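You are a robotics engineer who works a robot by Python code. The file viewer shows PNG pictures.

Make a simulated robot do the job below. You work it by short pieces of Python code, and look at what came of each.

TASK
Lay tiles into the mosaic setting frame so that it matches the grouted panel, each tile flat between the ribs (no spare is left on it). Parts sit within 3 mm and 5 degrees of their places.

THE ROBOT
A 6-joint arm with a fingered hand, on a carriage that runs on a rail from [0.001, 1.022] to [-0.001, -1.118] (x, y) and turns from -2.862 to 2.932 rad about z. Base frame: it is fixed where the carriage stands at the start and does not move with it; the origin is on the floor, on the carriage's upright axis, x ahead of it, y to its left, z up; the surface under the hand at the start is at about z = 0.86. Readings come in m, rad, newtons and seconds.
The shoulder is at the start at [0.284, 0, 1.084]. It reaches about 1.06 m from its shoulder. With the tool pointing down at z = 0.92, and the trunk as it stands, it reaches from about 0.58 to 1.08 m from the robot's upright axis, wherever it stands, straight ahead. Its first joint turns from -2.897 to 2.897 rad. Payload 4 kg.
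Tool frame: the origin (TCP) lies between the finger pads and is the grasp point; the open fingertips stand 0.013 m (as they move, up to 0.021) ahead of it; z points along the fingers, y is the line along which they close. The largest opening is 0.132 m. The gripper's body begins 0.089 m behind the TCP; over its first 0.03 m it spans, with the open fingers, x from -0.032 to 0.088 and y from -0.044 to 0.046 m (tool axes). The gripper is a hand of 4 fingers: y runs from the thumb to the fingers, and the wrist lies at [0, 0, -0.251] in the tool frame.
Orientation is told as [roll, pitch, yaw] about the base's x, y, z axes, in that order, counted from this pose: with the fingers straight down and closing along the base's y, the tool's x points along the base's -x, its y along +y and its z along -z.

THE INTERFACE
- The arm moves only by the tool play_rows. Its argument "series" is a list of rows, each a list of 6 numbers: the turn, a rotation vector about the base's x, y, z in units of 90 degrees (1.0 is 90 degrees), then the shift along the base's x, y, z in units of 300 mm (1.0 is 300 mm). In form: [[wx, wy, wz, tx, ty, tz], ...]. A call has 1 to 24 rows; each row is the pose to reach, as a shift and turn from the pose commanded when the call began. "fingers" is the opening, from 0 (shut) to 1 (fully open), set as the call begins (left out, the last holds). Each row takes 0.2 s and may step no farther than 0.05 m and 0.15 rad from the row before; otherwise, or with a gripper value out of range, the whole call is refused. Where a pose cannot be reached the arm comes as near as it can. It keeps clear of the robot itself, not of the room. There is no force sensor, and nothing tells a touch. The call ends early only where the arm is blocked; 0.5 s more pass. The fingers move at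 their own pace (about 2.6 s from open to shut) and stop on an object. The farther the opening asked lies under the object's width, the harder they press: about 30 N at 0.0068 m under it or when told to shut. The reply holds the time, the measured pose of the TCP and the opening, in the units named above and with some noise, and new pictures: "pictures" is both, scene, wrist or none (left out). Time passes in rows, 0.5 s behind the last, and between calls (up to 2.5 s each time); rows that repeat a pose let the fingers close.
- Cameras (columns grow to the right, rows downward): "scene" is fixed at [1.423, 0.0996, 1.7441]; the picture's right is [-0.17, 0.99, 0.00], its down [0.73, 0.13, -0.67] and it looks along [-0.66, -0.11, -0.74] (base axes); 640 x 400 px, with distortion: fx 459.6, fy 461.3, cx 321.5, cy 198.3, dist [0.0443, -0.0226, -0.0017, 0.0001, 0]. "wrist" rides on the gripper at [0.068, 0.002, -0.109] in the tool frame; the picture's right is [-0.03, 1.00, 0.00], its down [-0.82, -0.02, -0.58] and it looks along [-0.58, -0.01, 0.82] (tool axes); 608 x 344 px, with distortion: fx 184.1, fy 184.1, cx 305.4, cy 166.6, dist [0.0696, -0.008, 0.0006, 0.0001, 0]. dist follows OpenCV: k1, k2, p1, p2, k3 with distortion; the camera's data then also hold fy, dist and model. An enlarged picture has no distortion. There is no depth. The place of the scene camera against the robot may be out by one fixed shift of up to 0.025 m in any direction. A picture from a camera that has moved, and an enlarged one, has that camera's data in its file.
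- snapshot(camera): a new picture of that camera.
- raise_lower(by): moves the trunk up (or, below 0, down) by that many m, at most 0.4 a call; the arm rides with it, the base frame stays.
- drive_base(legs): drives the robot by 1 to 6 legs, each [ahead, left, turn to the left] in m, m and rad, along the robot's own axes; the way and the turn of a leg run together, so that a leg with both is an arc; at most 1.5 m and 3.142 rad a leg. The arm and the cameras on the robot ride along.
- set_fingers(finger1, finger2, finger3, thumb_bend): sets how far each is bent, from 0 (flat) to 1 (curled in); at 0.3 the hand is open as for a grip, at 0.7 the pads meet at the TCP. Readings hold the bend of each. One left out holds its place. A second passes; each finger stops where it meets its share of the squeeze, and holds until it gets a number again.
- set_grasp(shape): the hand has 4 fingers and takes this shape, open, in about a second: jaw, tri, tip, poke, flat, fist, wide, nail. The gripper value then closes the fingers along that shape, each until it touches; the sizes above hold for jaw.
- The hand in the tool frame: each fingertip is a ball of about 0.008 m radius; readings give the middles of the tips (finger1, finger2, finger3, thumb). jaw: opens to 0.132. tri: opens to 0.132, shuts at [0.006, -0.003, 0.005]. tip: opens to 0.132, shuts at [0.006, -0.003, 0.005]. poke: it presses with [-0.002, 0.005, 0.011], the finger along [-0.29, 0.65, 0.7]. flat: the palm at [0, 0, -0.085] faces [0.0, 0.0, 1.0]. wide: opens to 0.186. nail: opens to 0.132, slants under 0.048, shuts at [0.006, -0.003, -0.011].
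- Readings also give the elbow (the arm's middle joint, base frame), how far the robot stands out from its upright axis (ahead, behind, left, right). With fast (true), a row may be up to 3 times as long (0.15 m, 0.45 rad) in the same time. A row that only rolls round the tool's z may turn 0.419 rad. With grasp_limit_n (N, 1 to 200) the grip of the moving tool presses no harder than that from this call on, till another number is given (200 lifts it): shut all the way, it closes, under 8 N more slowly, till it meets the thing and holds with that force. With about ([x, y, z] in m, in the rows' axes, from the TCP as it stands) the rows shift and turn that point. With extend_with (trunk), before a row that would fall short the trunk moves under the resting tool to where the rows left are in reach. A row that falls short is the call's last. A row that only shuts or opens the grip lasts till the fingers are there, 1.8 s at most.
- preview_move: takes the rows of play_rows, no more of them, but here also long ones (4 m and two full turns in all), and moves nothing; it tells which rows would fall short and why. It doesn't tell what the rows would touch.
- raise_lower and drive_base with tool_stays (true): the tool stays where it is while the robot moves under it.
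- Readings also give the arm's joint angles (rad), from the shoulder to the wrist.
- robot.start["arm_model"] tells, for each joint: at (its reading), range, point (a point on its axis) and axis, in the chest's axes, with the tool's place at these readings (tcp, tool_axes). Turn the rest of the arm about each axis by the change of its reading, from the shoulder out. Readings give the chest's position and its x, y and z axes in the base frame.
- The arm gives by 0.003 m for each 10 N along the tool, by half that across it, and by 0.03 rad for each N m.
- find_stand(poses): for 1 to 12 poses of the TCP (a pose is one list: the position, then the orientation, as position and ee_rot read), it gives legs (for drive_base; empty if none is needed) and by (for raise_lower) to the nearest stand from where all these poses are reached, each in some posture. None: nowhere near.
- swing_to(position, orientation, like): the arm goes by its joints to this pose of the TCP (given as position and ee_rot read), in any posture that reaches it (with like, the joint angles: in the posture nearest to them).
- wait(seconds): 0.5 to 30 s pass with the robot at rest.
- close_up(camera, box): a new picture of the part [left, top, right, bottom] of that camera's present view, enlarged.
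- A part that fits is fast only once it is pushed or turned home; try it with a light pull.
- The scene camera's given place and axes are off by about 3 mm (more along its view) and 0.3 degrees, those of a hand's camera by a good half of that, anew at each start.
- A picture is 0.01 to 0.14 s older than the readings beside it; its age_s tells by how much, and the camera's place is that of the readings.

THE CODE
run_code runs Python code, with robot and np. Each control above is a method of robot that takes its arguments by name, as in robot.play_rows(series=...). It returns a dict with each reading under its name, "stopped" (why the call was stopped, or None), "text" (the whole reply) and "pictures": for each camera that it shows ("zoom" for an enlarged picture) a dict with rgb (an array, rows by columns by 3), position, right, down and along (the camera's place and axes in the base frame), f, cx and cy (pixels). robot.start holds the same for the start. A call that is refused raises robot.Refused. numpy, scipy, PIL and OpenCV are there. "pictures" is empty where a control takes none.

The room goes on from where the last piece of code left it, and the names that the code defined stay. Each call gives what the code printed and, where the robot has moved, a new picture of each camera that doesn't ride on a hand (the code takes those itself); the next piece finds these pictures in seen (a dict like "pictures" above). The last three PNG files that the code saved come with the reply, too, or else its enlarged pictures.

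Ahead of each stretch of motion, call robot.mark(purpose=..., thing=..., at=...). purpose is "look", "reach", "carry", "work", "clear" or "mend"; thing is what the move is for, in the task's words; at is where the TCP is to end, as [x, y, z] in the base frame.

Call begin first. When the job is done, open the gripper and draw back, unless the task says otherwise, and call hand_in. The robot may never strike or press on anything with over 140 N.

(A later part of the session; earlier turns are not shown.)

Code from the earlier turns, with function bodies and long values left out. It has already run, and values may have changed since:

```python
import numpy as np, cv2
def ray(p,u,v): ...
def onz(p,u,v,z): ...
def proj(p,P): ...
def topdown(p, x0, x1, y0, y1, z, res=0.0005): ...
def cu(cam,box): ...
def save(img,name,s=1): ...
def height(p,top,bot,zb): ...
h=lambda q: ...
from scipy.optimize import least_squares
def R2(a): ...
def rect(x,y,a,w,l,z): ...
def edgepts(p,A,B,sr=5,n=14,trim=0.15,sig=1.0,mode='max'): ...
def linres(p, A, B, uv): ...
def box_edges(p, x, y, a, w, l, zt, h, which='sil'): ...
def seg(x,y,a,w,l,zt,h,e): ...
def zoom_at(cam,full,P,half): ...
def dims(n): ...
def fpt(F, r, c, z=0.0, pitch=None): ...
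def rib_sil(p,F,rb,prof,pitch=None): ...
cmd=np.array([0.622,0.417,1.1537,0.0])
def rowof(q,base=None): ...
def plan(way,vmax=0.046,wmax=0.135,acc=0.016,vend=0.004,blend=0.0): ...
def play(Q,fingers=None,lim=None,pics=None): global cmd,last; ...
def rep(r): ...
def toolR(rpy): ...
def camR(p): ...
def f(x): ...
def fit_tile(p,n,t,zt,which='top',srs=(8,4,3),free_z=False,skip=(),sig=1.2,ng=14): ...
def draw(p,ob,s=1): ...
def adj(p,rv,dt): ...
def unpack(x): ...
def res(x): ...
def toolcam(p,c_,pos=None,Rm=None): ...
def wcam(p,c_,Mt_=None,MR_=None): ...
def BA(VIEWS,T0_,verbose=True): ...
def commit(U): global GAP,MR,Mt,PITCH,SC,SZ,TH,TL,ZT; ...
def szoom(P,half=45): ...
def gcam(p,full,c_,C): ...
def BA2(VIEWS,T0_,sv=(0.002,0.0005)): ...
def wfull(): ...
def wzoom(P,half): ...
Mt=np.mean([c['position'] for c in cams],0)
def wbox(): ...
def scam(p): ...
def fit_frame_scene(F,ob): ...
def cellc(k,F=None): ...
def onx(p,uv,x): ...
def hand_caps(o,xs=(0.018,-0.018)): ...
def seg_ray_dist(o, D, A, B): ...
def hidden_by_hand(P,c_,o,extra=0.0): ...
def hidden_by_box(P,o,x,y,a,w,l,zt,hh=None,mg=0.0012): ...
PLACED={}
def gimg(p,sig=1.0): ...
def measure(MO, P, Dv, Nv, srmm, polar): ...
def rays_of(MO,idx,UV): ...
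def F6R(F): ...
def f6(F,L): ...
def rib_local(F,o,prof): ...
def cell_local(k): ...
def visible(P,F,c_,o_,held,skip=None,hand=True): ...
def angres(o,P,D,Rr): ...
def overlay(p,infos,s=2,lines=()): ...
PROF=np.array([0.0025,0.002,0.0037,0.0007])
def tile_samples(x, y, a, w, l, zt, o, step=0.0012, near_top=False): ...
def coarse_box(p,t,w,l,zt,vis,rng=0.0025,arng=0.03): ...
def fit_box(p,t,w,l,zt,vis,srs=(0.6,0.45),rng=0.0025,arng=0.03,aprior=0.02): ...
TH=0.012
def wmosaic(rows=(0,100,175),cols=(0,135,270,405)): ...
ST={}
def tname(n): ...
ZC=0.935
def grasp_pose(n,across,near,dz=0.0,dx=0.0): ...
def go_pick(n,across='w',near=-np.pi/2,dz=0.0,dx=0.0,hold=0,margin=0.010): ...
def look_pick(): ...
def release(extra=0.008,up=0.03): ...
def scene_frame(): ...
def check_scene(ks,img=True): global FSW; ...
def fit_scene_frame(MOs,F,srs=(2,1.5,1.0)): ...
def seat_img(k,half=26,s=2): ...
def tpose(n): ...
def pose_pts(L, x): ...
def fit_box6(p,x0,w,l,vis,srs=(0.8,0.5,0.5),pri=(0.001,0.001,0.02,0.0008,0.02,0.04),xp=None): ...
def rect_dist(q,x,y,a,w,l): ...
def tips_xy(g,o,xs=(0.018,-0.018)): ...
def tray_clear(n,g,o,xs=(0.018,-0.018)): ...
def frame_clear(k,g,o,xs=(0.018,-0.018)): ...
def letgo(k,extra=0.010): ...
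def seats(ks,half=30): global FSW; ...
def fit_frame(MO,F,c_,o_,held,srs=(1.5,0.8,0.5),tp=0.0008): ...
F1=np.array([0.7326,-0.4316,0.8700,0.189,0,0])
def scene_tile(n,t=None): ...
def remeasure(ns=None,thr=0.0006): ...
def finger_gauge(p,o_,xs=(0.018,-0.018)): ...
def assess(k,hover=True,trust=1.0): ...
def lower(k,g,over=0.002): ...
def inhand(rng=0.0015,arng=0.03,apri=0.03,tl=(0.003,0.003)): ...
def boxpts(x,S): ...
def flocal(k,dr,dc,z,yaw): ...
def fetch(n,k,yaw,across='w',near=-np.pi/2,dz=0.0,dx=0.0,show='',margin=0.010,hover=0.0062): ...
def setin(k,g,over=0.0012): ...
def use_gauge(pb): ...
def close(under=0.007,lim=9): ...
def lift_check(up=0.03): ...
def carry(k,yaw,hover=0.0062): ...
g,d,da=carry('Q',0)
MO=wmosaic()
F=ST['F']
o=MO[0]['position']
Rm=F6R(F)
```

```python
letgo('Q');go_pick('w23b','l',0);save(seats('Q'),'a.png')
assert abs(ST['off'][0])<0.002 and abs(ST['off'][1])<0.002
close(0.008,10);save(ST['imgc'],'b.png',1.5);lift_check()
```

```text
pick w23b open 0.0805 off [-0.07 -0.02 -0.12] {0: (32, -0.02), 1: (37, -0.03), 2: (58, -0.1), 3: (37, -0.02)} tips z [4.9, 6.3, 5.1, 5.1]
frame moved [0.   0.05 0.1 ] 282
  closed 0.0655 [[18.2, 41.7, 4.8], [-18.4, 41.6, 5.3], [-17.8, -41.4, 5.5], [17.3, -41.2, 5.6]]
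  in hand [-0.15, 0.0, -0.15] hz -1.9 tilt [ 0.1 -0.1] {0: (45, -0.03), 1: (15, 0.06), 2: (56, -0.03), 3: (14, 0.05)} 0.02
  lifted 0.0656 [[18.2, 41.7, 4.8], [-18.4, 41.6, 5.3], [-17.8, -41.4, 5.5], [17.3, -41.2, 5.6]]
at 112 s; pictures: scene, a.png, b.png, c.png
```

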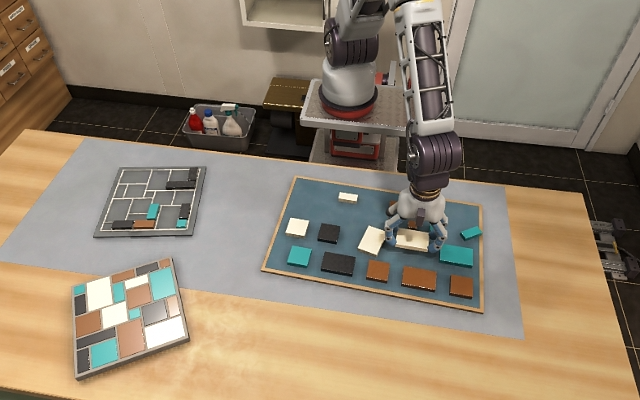

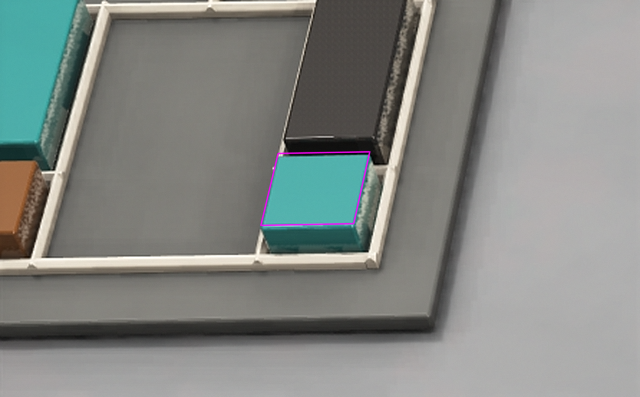

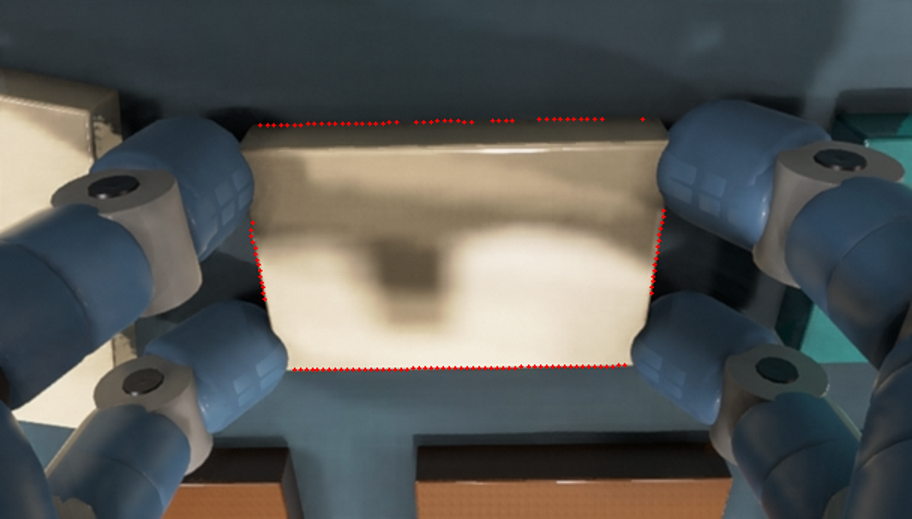

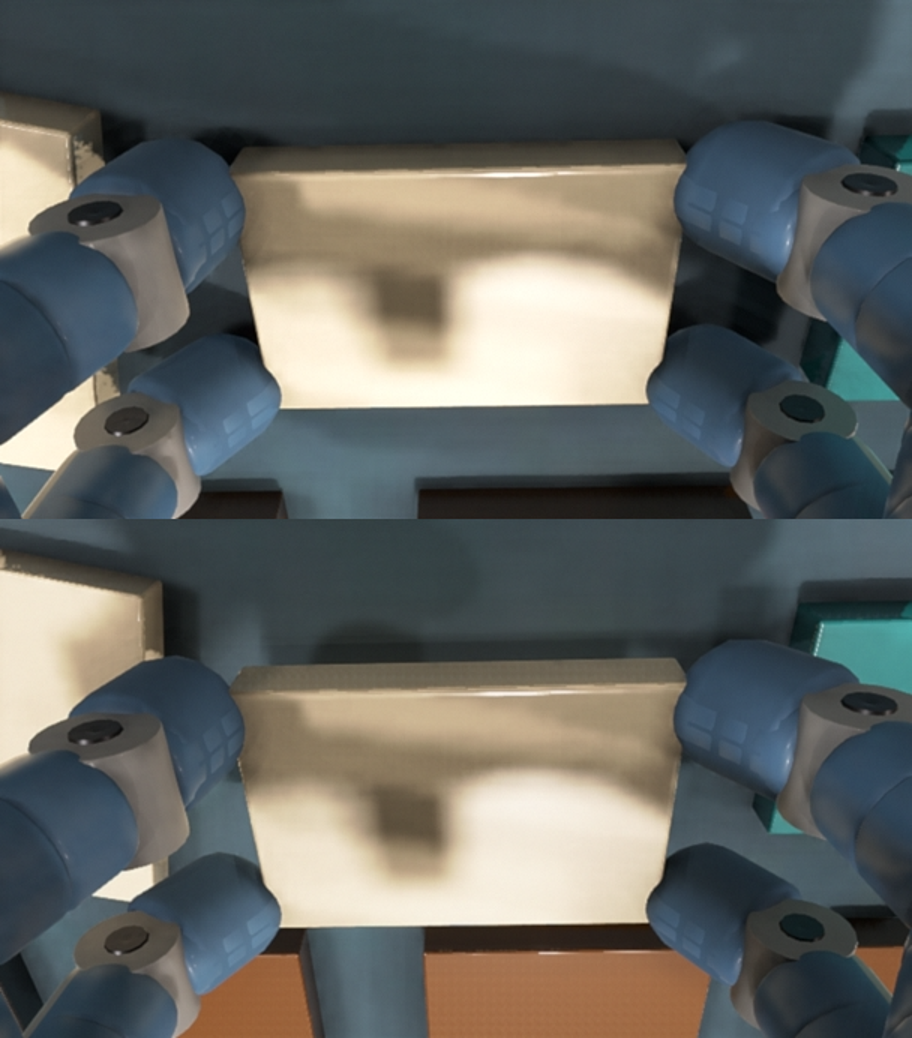

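```python
BH=0.1144
ts=np.linspace(-0.108,0.108,44);BL=[];BD=[];BN=[]
for ax in(0,1):
    for sg in(1,-1):
        L=np.zeros((44,3));L[:,ax]=sg*BH;L[:,1-ax]=ts;L[:,2]=-0.0003;D=np.zeros((44,3));D[:,1-ax]=1;N=np.zeros((44,3));N[:,ax]=sg;BL.append(L);BD.append(D);BN.append(N)
BL,BD,BN=map(np.concatenate,(BL,BD,BN))
def visible(P,F,c_,o_,held,skip=None,hand=True,mg=0.0012):
    o=c_[:3]+toolR([0,0,c_[3]])@Mt if hand else c_
    m=~hidden_by_hand(P,c_,o_) if hand else np.ones(len(P),bool)
    if held is not None: m&=~hidden_by_box(P,o,*held)
    for k in PLACED:
        if k==skip: continue
        L,w,l=cell_local(k);C=f6(F,L);m&=~hidden_by_box(P,o,C[0],C[1],F[3],w,l,C[2]+TH,mg=mg)
    return m
def fit_frame(MO,F,c_,o_,held,srs=(1.3,0.8,0.5),tp=0.0008):
    o=MO[0]['position'];F=F.copy();F00=F.copy()
    for sr in srs:
        L,D,N=rib_local(F,o,PROF);Rm=F6R(F);P=f6(F,L);ang=np.abs(((o-P)*(N@Rm.T)).sum(1))/(o[2]-F[2])
        m=visible(P,F,c_,o_,held,mg=0.0005 if sr<1 else 0.001)&((L[:,2]>0.001)|(ang<0.13))
        idx,UV,Gs=measure(MO,P[m],D[m]@Rm.T,N[m]@Rm.T,sr,True);ok=(idx>=0)&(Gs>8);sel=np.where(m)[0][ok];Rr=rays_of(MO,idx[ok],UV[ok]);Ls,Ds=L[sel],D[sel];nr=len(sel)
        P=f6(F,BL);m=visible(P,F,c_,o_,held)&(((o-P)*(BN@Rm.T)).sum(1)<0.0)
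        idx,UV,Gs=measure(MO,P[m],BD[m]@Rm.T,-BN[m]@Rm.T,sr*1.2,True);ok=(idx>=0)&(Gs>8);sel=np.where(m)[0][ok]
        Rr=np.r_[Rr,rays_of(MO,idx[ok],UV[ok])];Ls=np.r_[Ls,BL[sel]];Ds=np.r_[Ds,BD[sel]];wt=np.r_[np.ones(nr),np.full(len(sel),0.7)]
        def f(x):
            r=angres(o,f6(x,Ls),Ds@F6R(x).T,Rr)/0.0008*wt
            return np.r_[r,(x[:3]-F00[:3])/0.001,(x[3]-F00[3])/0.005]
        def rho(x):
            r=f(x);return np.r_[np.sign(r)*np.sqrt(2*(np.sqrt(1+r*r)-1)),x[4:6]/tp]
        s=least_squares(rho,F,x_scale=1e-3);F=s.x
    rs=f(F)[:len(Ls)]*0.8
    return F,PROF,dict(n=(nr,len(sel)),med=np.median(np.abs(rs)),rays=Rr,res=rs)
_assess=assess
def assess(k,hover=True,trust=0.45): return _assess(k,hover,trust)
g,d,da=carry('O',-np.pi/2);save(ST['img'],'b.png',1.3);print(frame_clear('O',g,0.066),frame_clear('O',g,0.08))
```

```text
hover open 0.0655 err [-1.7 -1.  -1.1]
  gauge y 0.37 turn -0.05 gaps [68.8 69. ] False | edges 0.0 -0.15
  O cell vs nominal [ 0.7 -0.1  0.3] F [-0.8, -0.5, -1.5] (196, 74) 0.27 | need mm [ 0.66 -0.1 ] deg -0.05 over floor 5.9
(np.float64(10.1), 'N') (np.float64(15.0), 'N')
at 116 s; pictures: scene, b.png
```

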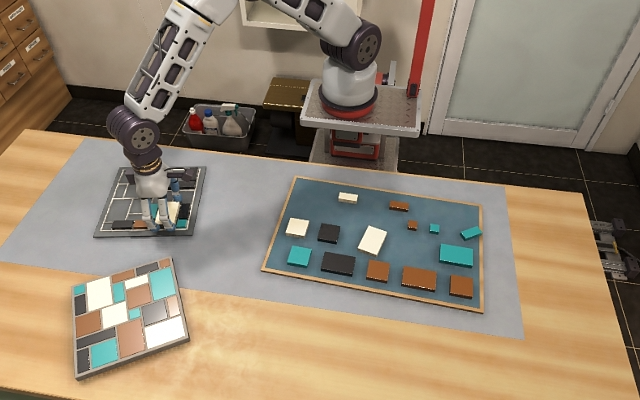

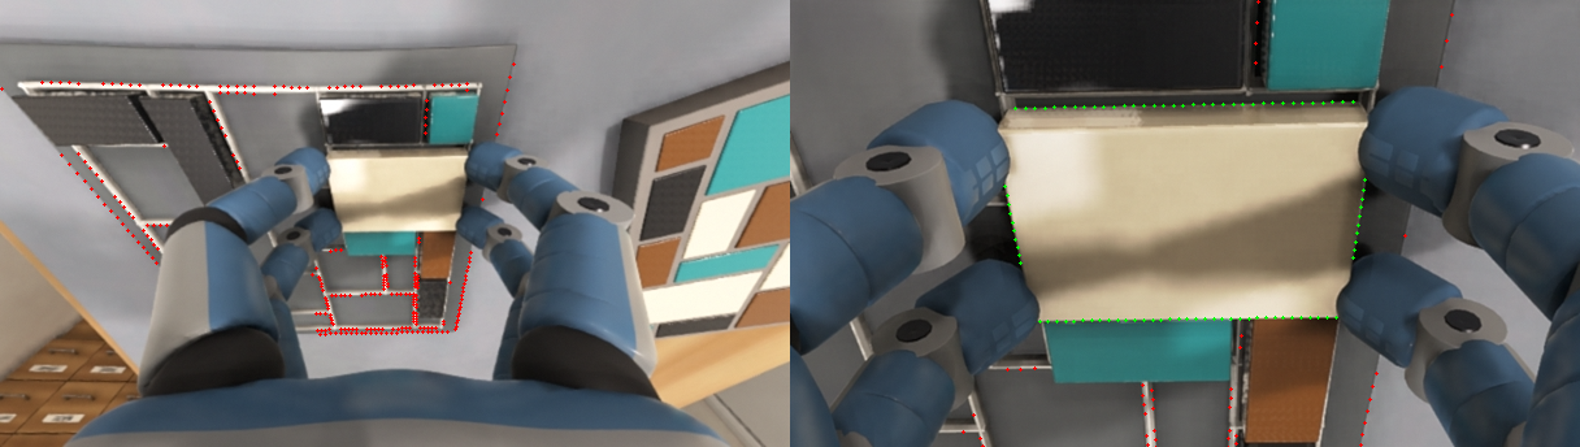

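```python
def fetch(n,k,yaw,across='w',near=-np.pi/2,dz=0.0,dx=0.0,show='',margin=0.010,hover=0.0062,under=0.008,lim=10,tip=False):
    w,l=dims(n);cl=tray_clear(n,grasp_pose(n,across,near,dz,dx),(w if across=='w' else l)+margin);print('tray clearance',cl);assert cl[0]>8.5
    go_pick(n,across,near,dz,dx,margin=margin);ST['tip']=tip
    if show: save(seats(show),'a.png')
    assert abs(ST['off'][0]+dx)<0.0025 and abs(ST['off'][1])<0.0025
    close(under,lim);C=f6(F1,cell_local(k)[0]);gg=np.r_[C[:2]-R2(F1[3]+yaw)@ST['off'][:2],0,F1[3]+yaw];fc=frame_clear(k,gg,ST['o']),frame_clear(k,gg,ST['wid']+0.01);print('  frame clearance',fc)
    assert hover>0.009 or fc[0][0]>7.5
    g,d,da=carry(k,yaw,hover);save(np.hstack([ST['imgc'][:344],ST['img']]),'b.png')
    return g
def use_gauge(pb):
    if ST.get('tip'):
        fg=finger_gauge(pb,0.017,xs=(0.018,));c=fg.mean();gp=float(np.diff(fg)[0,0]);print('  gauge y',round(c*1000,2),'gap',round(gp*1000,1),'| edges',round(ST['off'][1]*1000,2))
        if abs(gp-0.0165)<0.0025: ST['off'][1]=0.5*ST['off'][1]+0.5*c
        return
    o=ST['wid']-0.0036;fg=finger_gauge(pb,o);c=fg.mean(1);gp=np.diff(fg,axis=1).ravel();base=np.round(ST['off'][2]/(np.pi/2))*np.pi/2
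    ya=-(c[0]-c[1])/0.036;ok=np.all(np.abs(gp-o)<0.0025) and abs(gp[0]-gp[1])<0.0015
    y0=c.mean()+ya*ST['off'][0]
    print('  gauge y',round(y0*1000,2),'turn',round(np.degrees(ya),2),'gaps',(gp*1000).round(1),ok,'| edges',round(ST['off'][1]*1000,2),round(np.degrees(ST['off'][2]-base),2))
    k=0.5 if ST['wid']<0.03 else 0.3
    if ok: ST['off'][1]=(1-k)*ST['off'][1]+k*y0;ST['off'][2]=(1-k)*ST['off'][2]+k*(base+ya)
d=setin('O',g,0.0018);assert np.abs(d).max()<0.0007
letgo('O');g=fetch('w22','I',0,across='l',near=0,show='O')
```

```text
low open 0.0655 tips z [4.8, 5.3, 5.5, 5.6]
  O cell vs nominal [ 0.  -0.2 -0.1] F [-1.6, -0.1, -0.8] (195, 75) 0.29 | need mm [-0.29 -0.15] deg -0.05 over floor 2.0
tray clearance (np.float64(17.0), 'k22')
pick w22 open 0.0569 off [ 0.18 -0.74  0.08] {0: (36, 0.0), 1: (37, 0.04), 2: (37, 0.02), 3: (37, -0.01)} tips z [4.0, 5.2, 5.1, 5.2]
frame moved [ 0.03  0.05 -0.13] 271
  closed 0.0439 [[17.9, 27.9, 3.9], [-18.3, 28.2, 4.9], [-17.8, -29.0, 5.0], [18.2, -29.2, 5.3]]
  in hand [-0.12, -0.39, 0.36] hz -1.7 tilt [0. 0.] {0: (37, 0.03), 1: (16, 0.07), 2: (36, 0.04), 3: (14, 0.04)} 0.016
  frame clearance ((np.float64(8.9), 'O'), (np.float64(8.9), 'O'))
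  hover open 0.0436 err [ 0.8  0.9 -0.6]
  gauge y -0.34 turn 2.21 gaps [43.5 43.9] True | edges -0.39 0.36
  I cell vs nominal [-0.9 -0.  -0.5] F [-1.1, 2.4, 2.0] (158, 36) 0.34 | need mm [-0.93 -0.05] deg -0.62 over floor 6.7
at 127 s; pictures: scene, c.png, a.png, b.png
```

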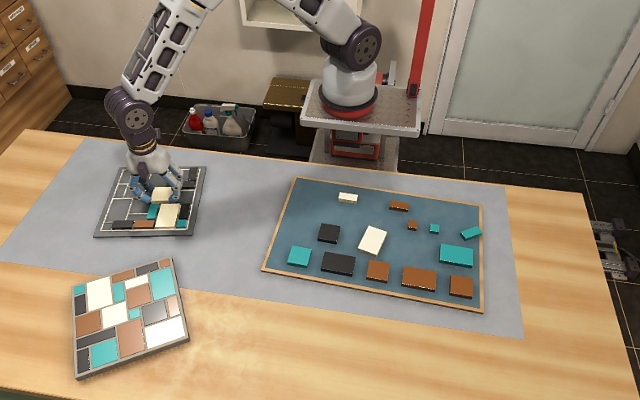

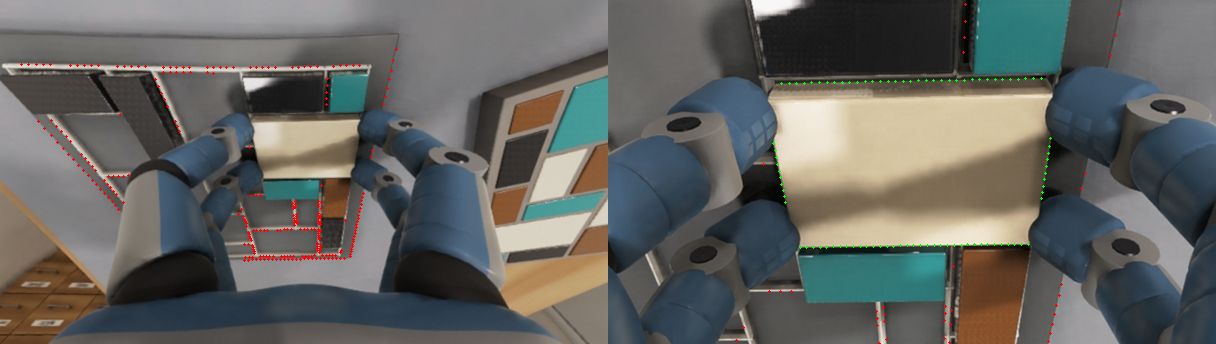

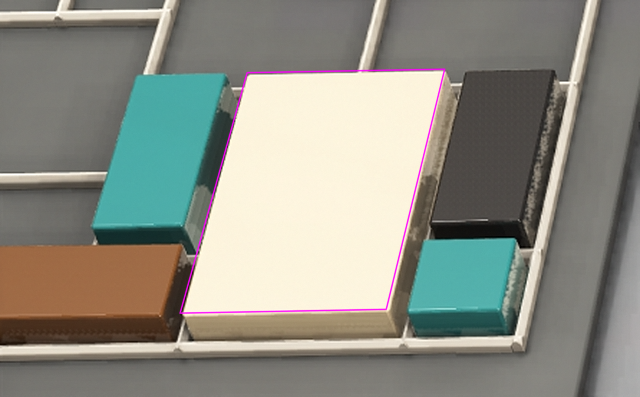

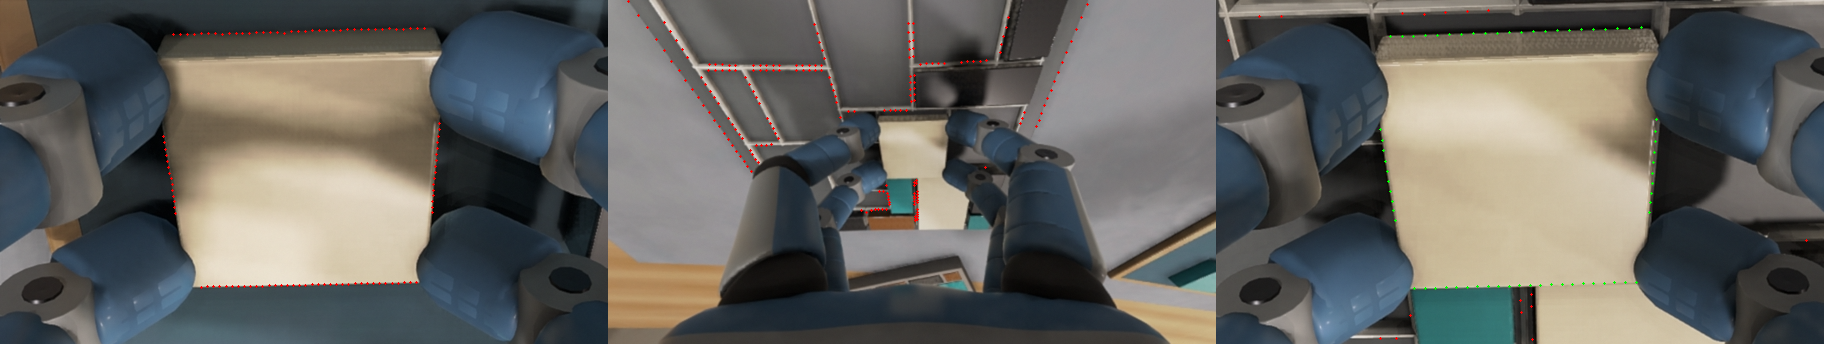

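```python
ST['off']=ST['offc'].copy();pb,i2=inhand(0.001,0.02,0.02);save(overlay(pb,[i2],2),'a.png');print(finger_gauge(pb,0.0435)*1000)
```

```text
in hand [-0.38, -0.3, 0.15] hz -1.1 tilt [-0.8  0.1] {0: (37, -0.01), 1: (16, 0.11), 2: (35, -0.04), 3: (14, 0.11)} 0.03
[[-22.725   20.7375]
 [-21.5625  22.2625]]
at 127 s; pictures: a.png
```

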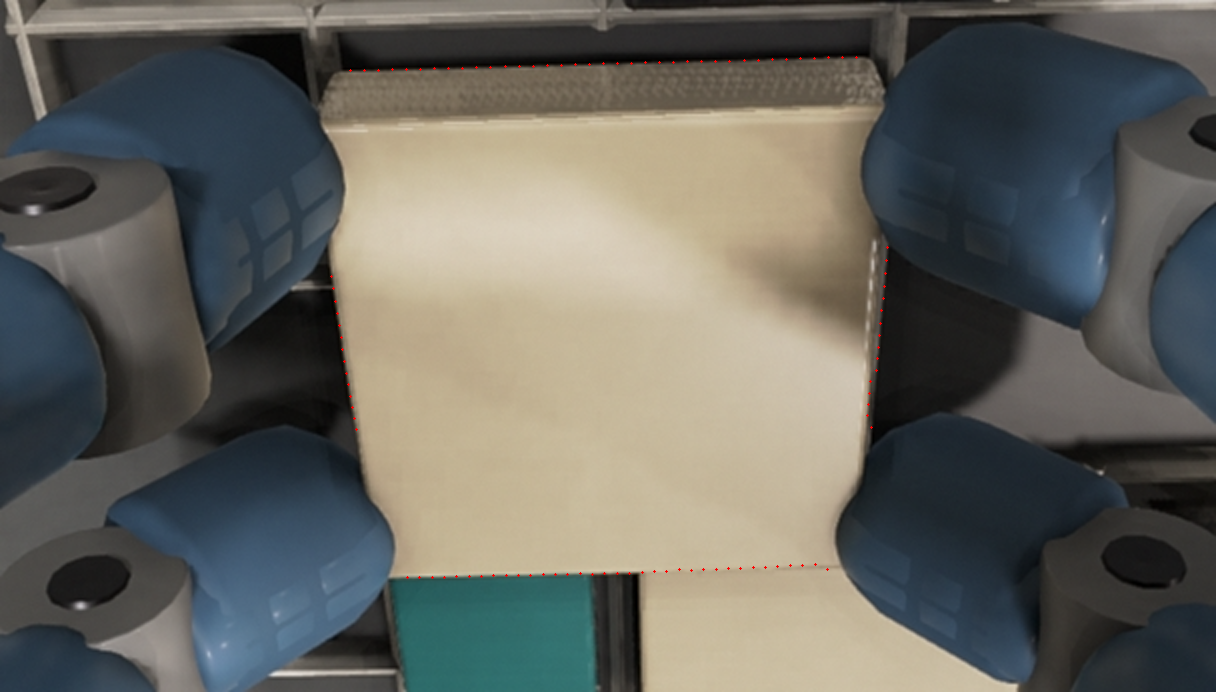

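```python
_ug=use_gauge
def use_gauge(pb):
    if ST['wid']<0.03: _ug(pb)
ST['off']=np.array([-0.0002,-0.00035,np.radians(0.25)]);ST['hz']=-0.0016
g,d,da=assess('I',trust=0.6)
a=g.copy();a[2]+=0.005;play([a]);g2,d,da=assess('I',hover=False,trust=1.0)
if np.abs(d).max()<0.0005:
    g3=cmd.copy();g3[:2]+=0.5*d;g3[2]=g[2];d=setin('I',g3,0.0018)
```

```text
I cell vs nominal [-0.9 -0.  -0.5] F [-1.1, 2.4, 2.0] (158, 36) 0.34 | need mm [-0.85 -0.06] deg 0.04 over floor 6.8
  I cell vs nominal [-0.3  0.1 -0.9] F [-0.5, 2.3, 2.3] (157, 36) 0.29 | need mm [0.27 0.11] deg 0.03 over floor 5.5
  low open 0.0436 tips z [5.0, 4.9, 5.0, 5.3]
  I cell vs nominal [-0.   0.  -0.2] F [-0.6, 2.1, 2.3] (156, 36) 0.3 | need mm [ 0.39 -0.02] deg 0.03 over floor 1.7
at 128 s; pictures: scene, c.png
```

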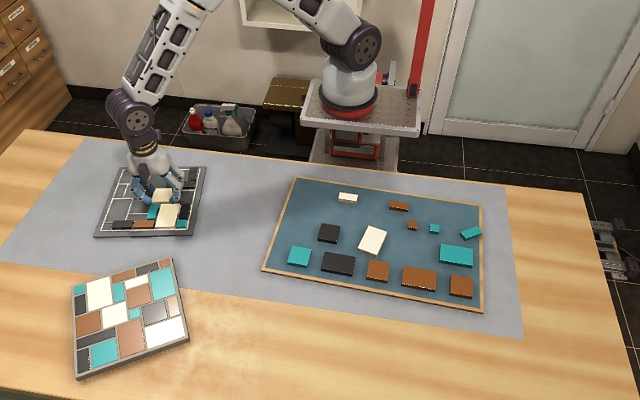

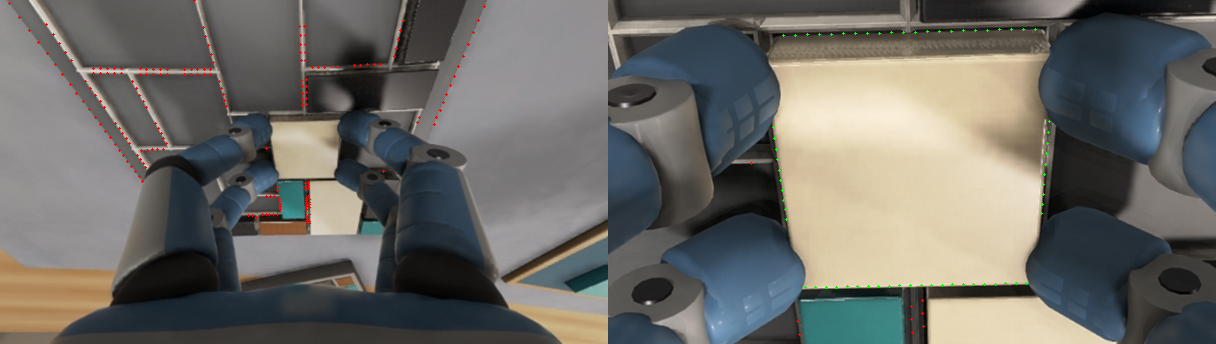

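```python
letgo('I',0.008);g=fetch('b11','R',-np.pi/2,dx=0.018,show='I',under=0.006,lim=8,tip=True)
```

```text
tray clearance (np.float64(19.1), 'b12a')
pick b11 open 0.0306 off [-17.06  -0.22  89.79] {0: (16, -0.24), 1: (16, -0.14), 2: (16, -0.3), 3: (16, -0.16)} tips z [5.4, 4.8, 5.3, 5.0]
frame moved [ 0.02  0.07 -0.07] 242
  closed 0.0173 [[18.5, 16.0, 4.5], [-18.3, 7.2, 2.4], [-17.3, -6.3, 1.7], [18.3, -16.1, 4.7]]
  in hand [-17.19, -0.53, 90.16] hz -2.1 tilt [0. 0.] {0: (2, -0.2), 1: (16, 0.08), 2: (3, -0.21), 3: (16, 0.09)} 0.019
  frame clearance ((np.float64(14.7), 'S'), (np.float64(18.5), 'S'))
  hover open 0.0168 err [-0.1  0.3 -0.6]
  R cell vs nominal [-0.8 -0.2  0.3] F [1.9, -0.5, 1.7] (138, 44) 0.41 | need mm [-0.81 -0.16] deg 0.11 over floor 5.9
at 140 s; pictures: scene, a.png, b.png
```

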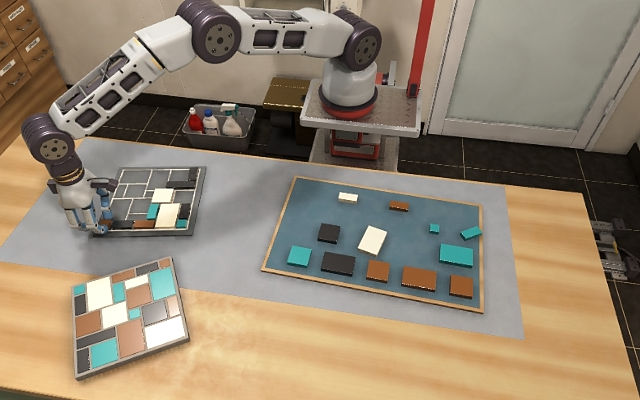

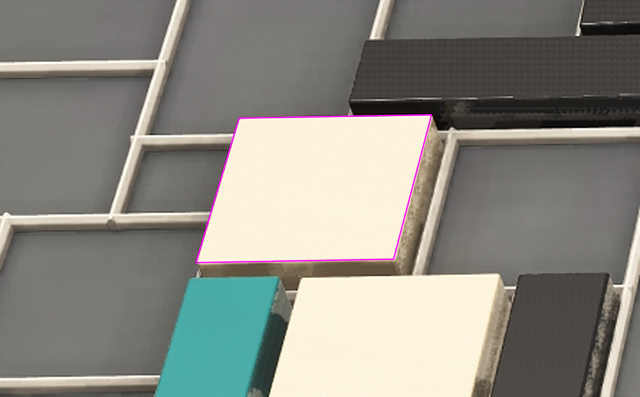

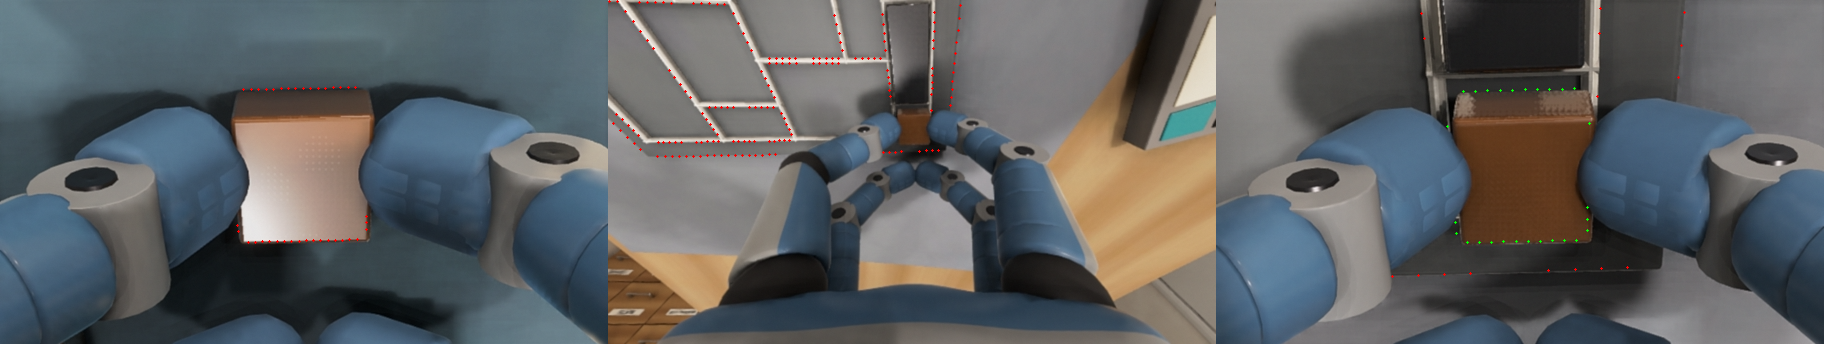

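```python
def tipfix():
    p=wbox();fg=finger_gauge(p,0.017,xs=(0.018,));print('  tip gauge',(fg*1000).round(2),'was',round(ST['off'][1]*1000,2))
    if abs(np.diff(fg)[0,0]-0.0165)<0.002: ST['off'][1]=0.2*ST['off'][1]+0.8*fg.mean()
tipfix();g,d,da=assess('R',trust=0.5);save(ST['img'],'a.png')
d=setin('R',g,0.0018)
```

```text
tip gauge [[-8.3   8.94]] was -0.53
  R cell vs nominal [-0.8 -0.2  0.3] F [1.7, -0.6, 1.5] (137, 42) 0.4 | need mm [-1.48 -0.3 ] deg 0.1 over floor 5.9
  low open 0.0168 tips z [4.5, 2.4, 1.7, 4.7]
  R cell vs nominal [-0.5 -0.3  0.4] F [3.4, -0.7, 1.5] (132, 40) 0.39 | need mm [-0.06 -0.26] deg 0.1 over floor 1.6
at 141 s; pictures: scene, a.png, c.png
```

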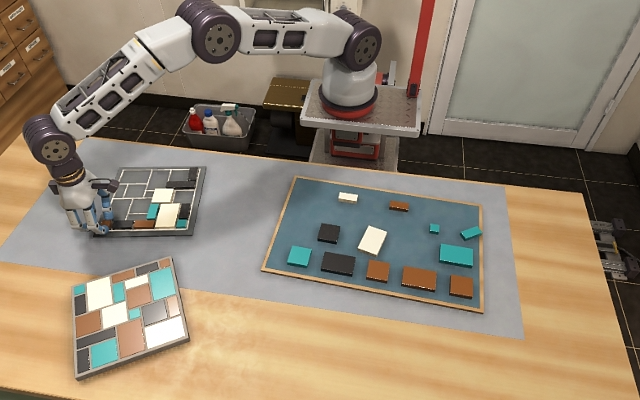

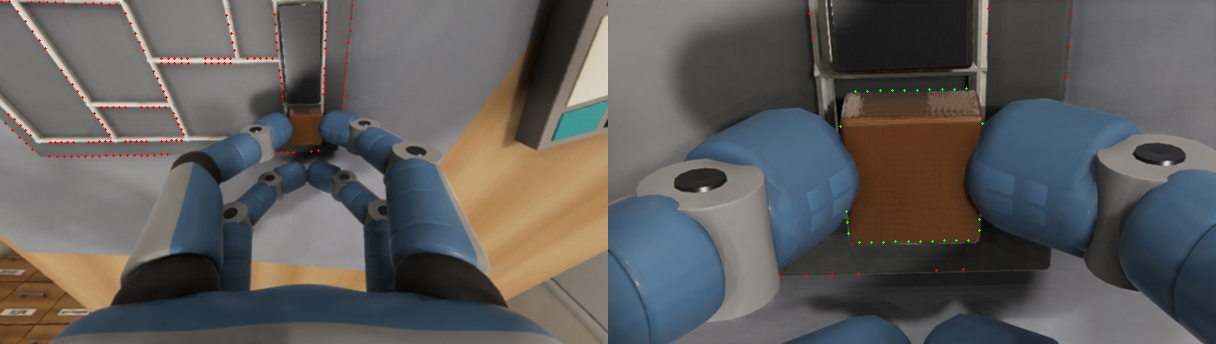

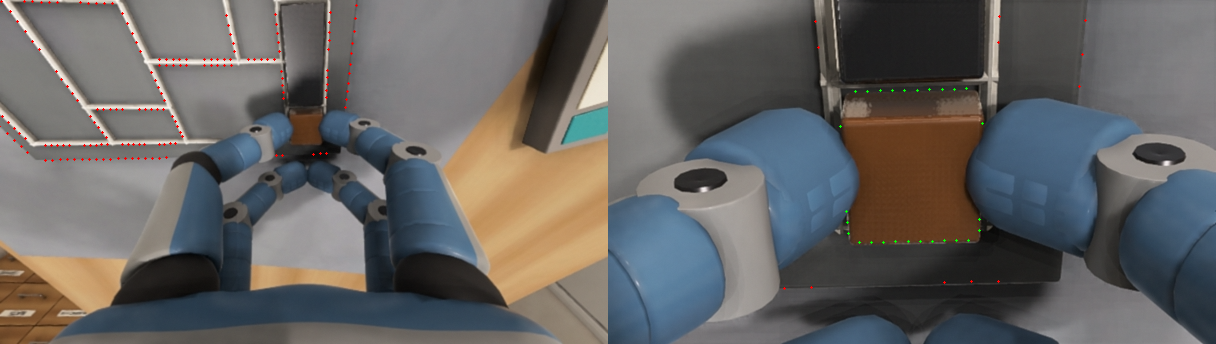

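```python
_close=close
def close(under=0.007,lim=9):
    _close(under,lim)
    if ST.get('tip'): tipfix()
letgo('R');g=fetch('t11b','H',-np.pi/2,dx=0.018,show='R',under=0.006,lim=8,tip=True)
tipfix()
```

```text
tray clearance (np.float64(24.5), 't23')
pick t11b open 0.0314 off [-17.38   0.    90.07] {0: (16, -0.24), 1: (16, -0.17), 2: (11, -0.39), 3: (16, -0.19)} tips z [5.3, 5.4, 4.6, 5.2]
frame moved [ 0.03  0.06 -0.16] 231
  closed 0.0165 [[18.0, 15.9, 4.8], [-17.5, 6.7, 1.8], [-17.6, -8.3, 1.3], [16.9, -15.5, 4.8]]
  in hand [-17.47, -1.1, 90.26] hz -2.2 tilt [-0. -0.] {0: (0, -0.0), 1: (16, -0.07), 2: (3, -0.02), 3: (16, -0.09)} 0.031
  tip gauge [[-8.79  8.05]] was -1.1
  frame clearance ((np.float64(14.0), 'I'), (np.float64(14.0), 'I'))
  hover open 0.0169 err [-0.8  0.2 -0.5]
  H cell vs nominal [ 0.2  0.3 -0.3] F [0.4, 1.0, 1.7] (116, 59) 0.23 | need mm [0.22 0.34] deg 0.02 over floor 6.5
  tip gauge [[-8.95  9.29]] was -0.52
at 154 s; pictures: scene, a.png, b.png
```

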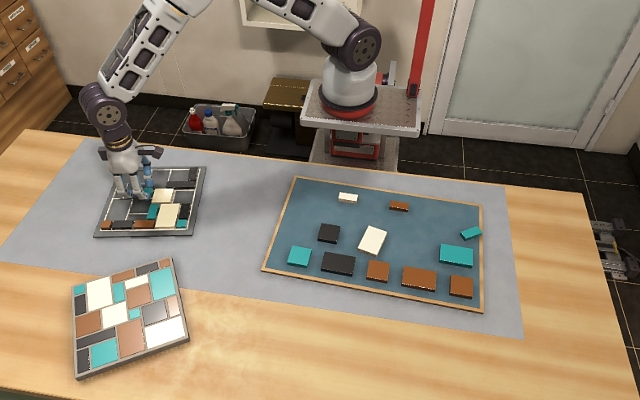

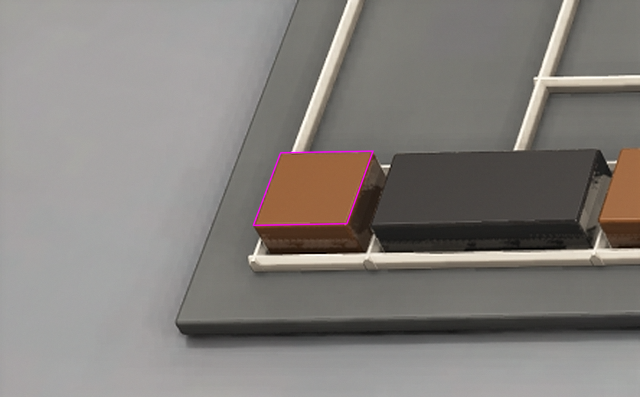

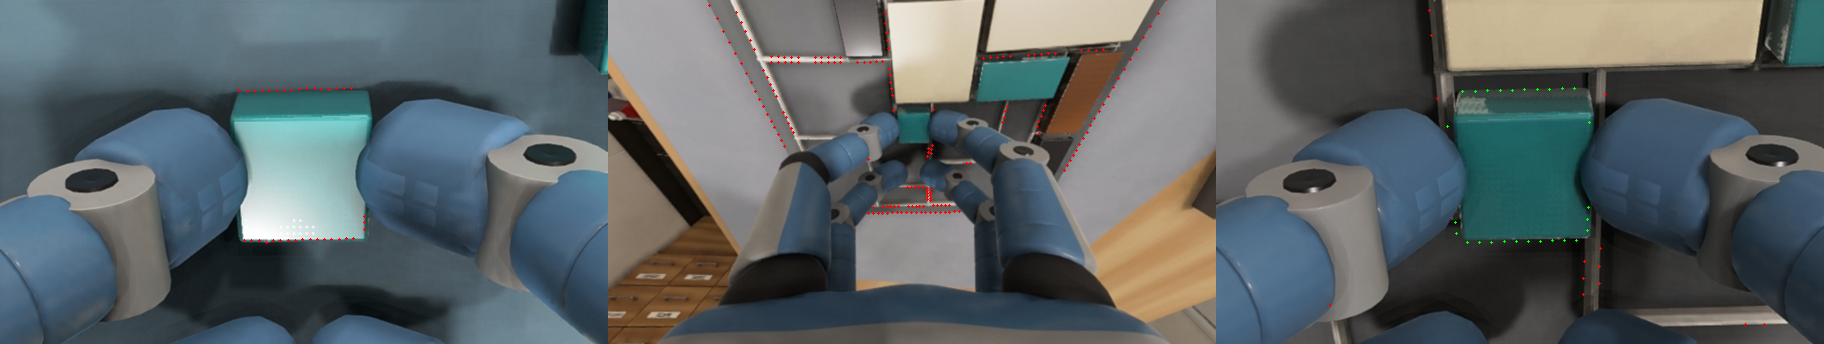

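```python
print(last['fingertips'],last['bend'])
p=wbox();save(p['rgb'],'a.png',2)
pb,i2=inhand(0.0015,0.04,0.03,tl=(0.08,0.08));save(overlay(pb,[i2],2),'b.png');save(szoom(np.r_[cmd[:2],0.885],25)['rgb'],'c.png',2)
```

```text
[[0.0179, 0.0174, 0.0047], [-0.0177, 0.0105, 0.0042], [-0.0179, -0.0132, 0.004], [0.0179, -0.0171, 0.0049]] [0.65, 0.69, 0.68, 0.64]
  in hand [-17.25, 0.44, 90.09] hz -2.3 tilt [-4.5 -1.4] {0: (3, -0.08), 1: (16, 0.02), 2: (3, -0.09), 3: (16, 0.0)} 0.024
at 154 s; pictures: a.png, b.png, c.png
```

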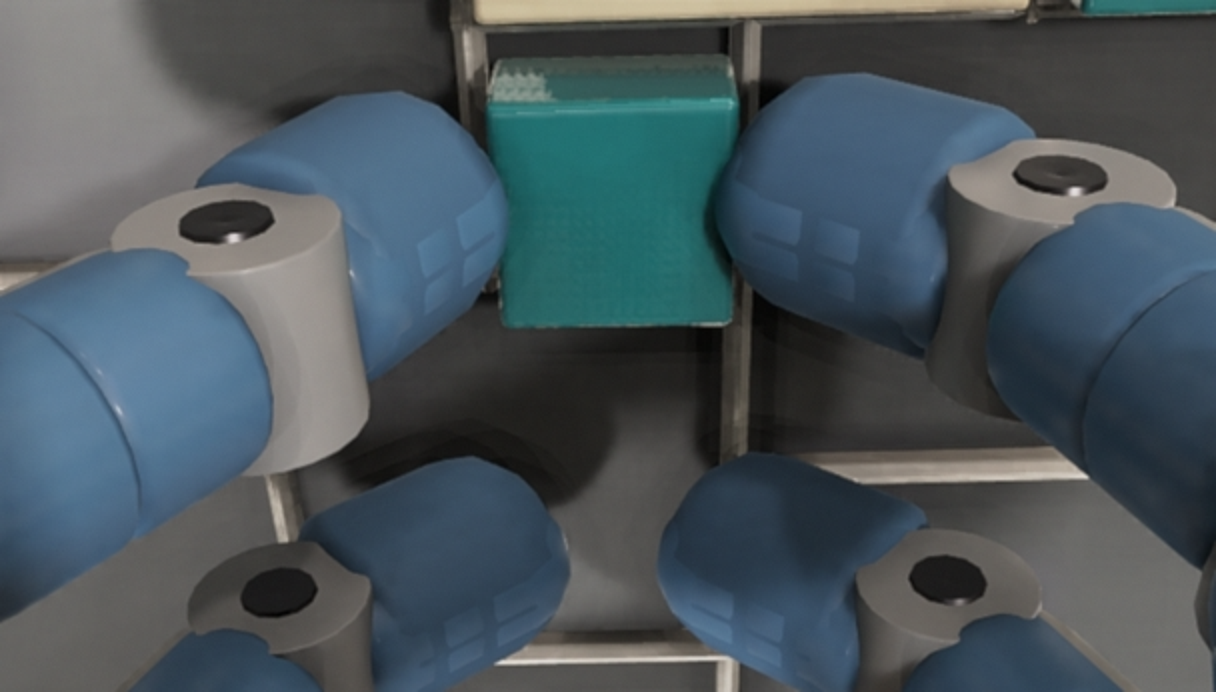

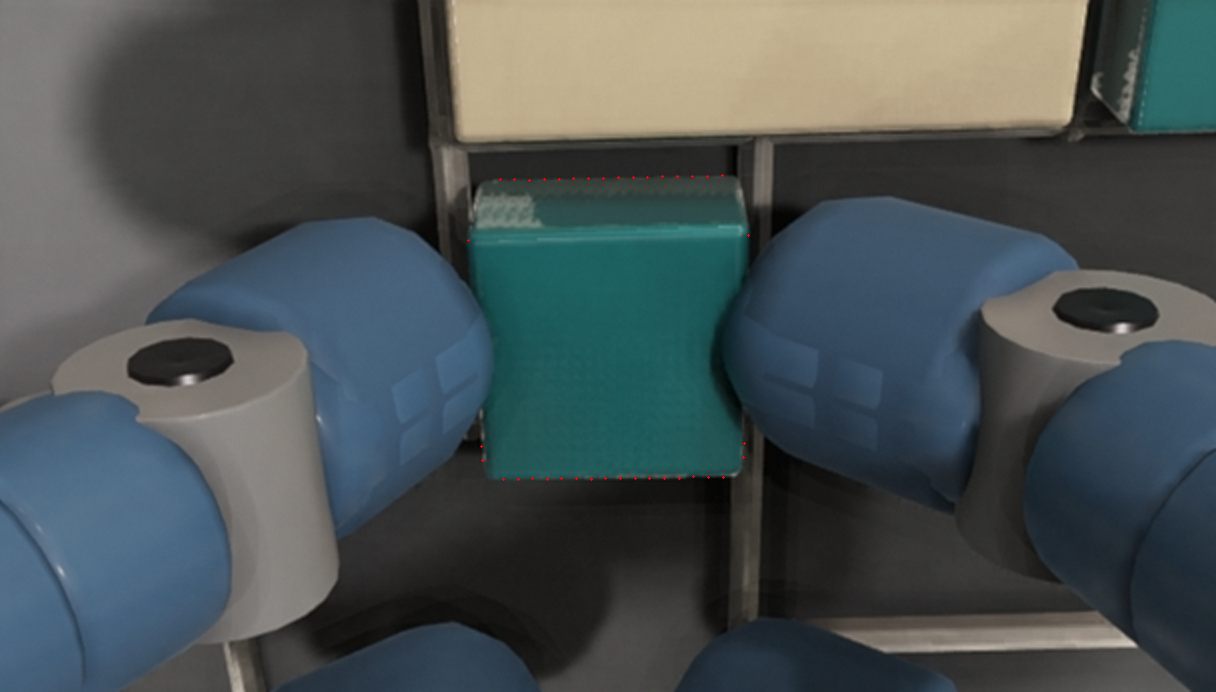

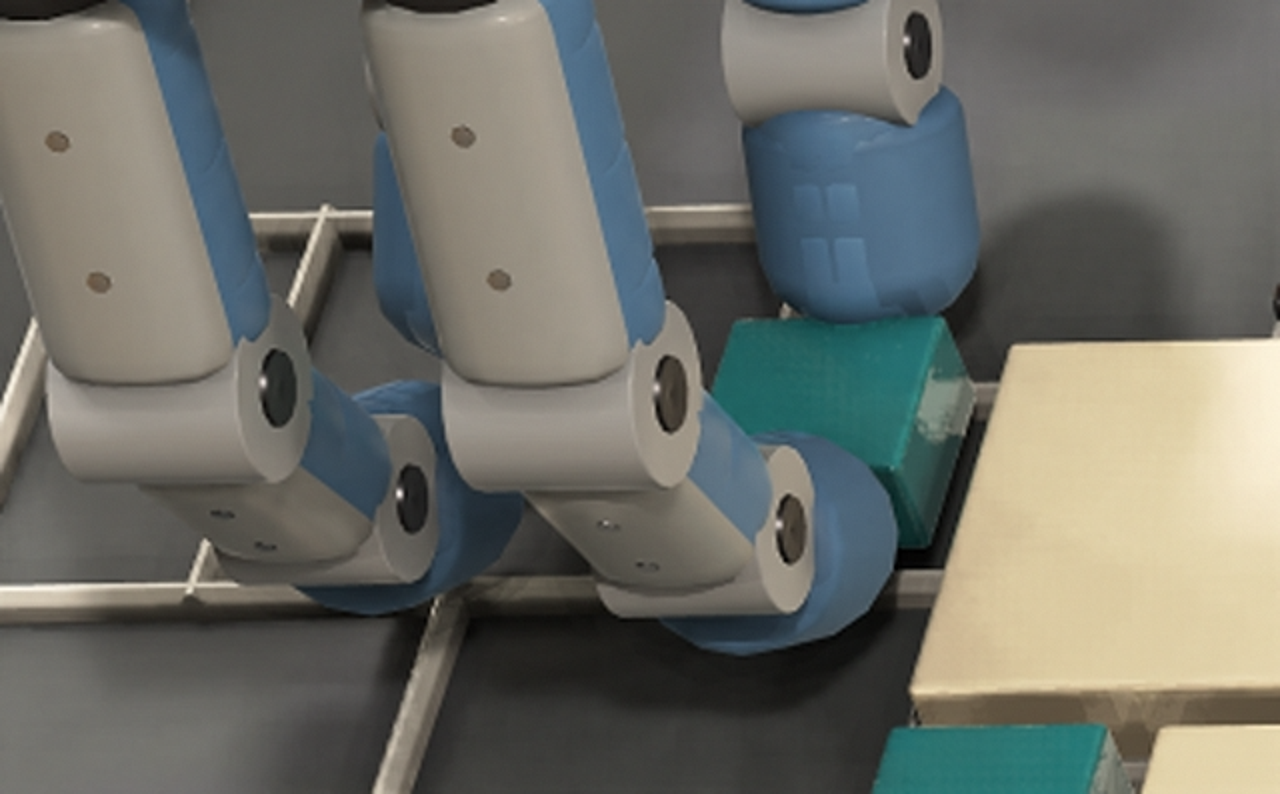

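```python
ST['off'][1]=0.0003
g,d,da=assess('H',trust=0.5);d=setin('H',g,0.0024);save(wbox()['rgb'],'a.png',1.5)
```

```text
H cell vs nominal [ 0.2  0.3 -0.3] F [0.3, 1.0, 1.6] (113, 59) 0.22 | need mm [-0.63  0.4 ] deg 0.18 over floor 6.4
  low open 0.0159 tips z [5.3, 2.6, 5.0, 4.5]
  H cell vs nominal [-0.5  0.7 -0.5] F [3.6, 1.3, 2.0] (114, 59) 0.25 | need mm [-0.59  0.48] deg 0.19 over floor 2.8
at 155 s; pictures: scene, c.png, a.png
```

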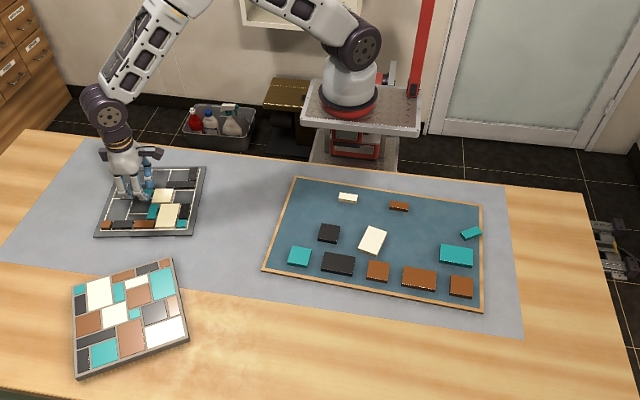

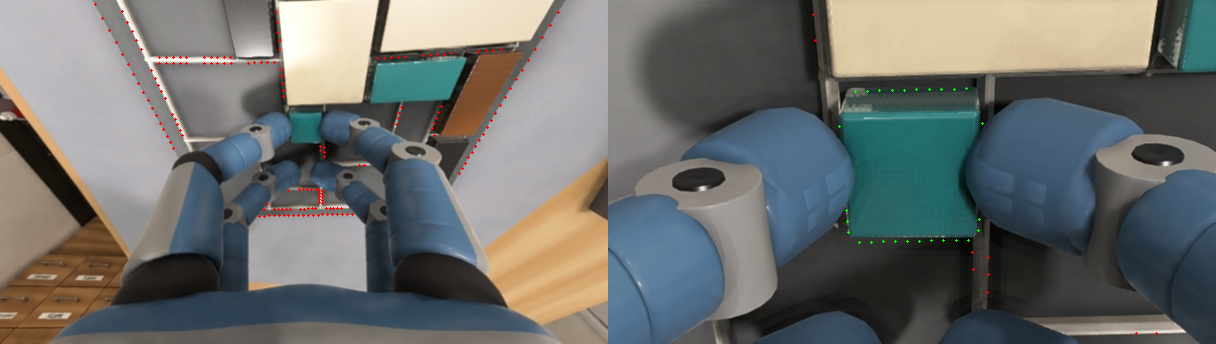

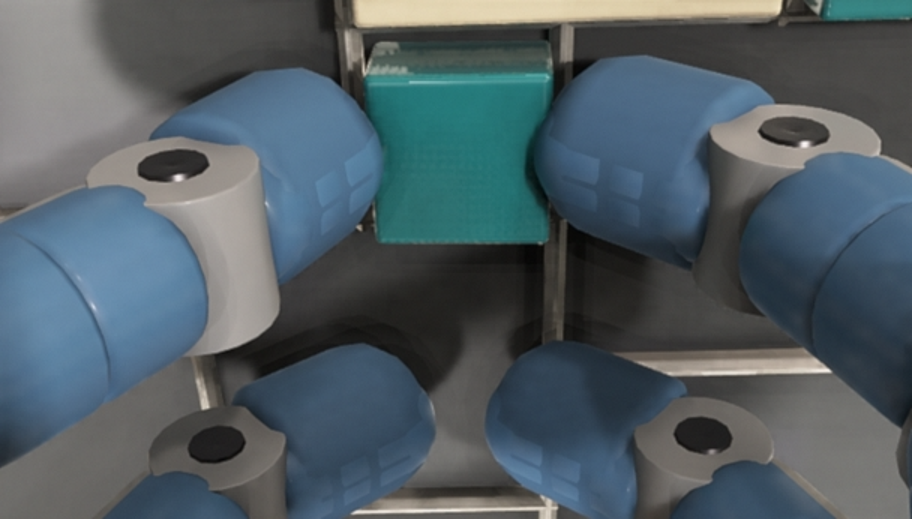

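```python
play([cmd+[-0.0004,0.00035,-0.0005,0]]);letgo('H',0.006)
save(wbox()['rgb'],'a.png',1.5);save(seats('H'),'b.png',1.5)
for dx in(0.0125,-0.0125): print(dx,tray_clear('b23',grasp_pose('b23','w',-np.pi/2,0,dx),0.056))
```

```text
frame moved [ 0.02  0.08 -0.29] 158
0.0125 (np.float64(37.3), 'b22a')
-0.0125 (np.float64(21.2), 't23')
at 157 s; pictures: scene, a.png, b.png
```

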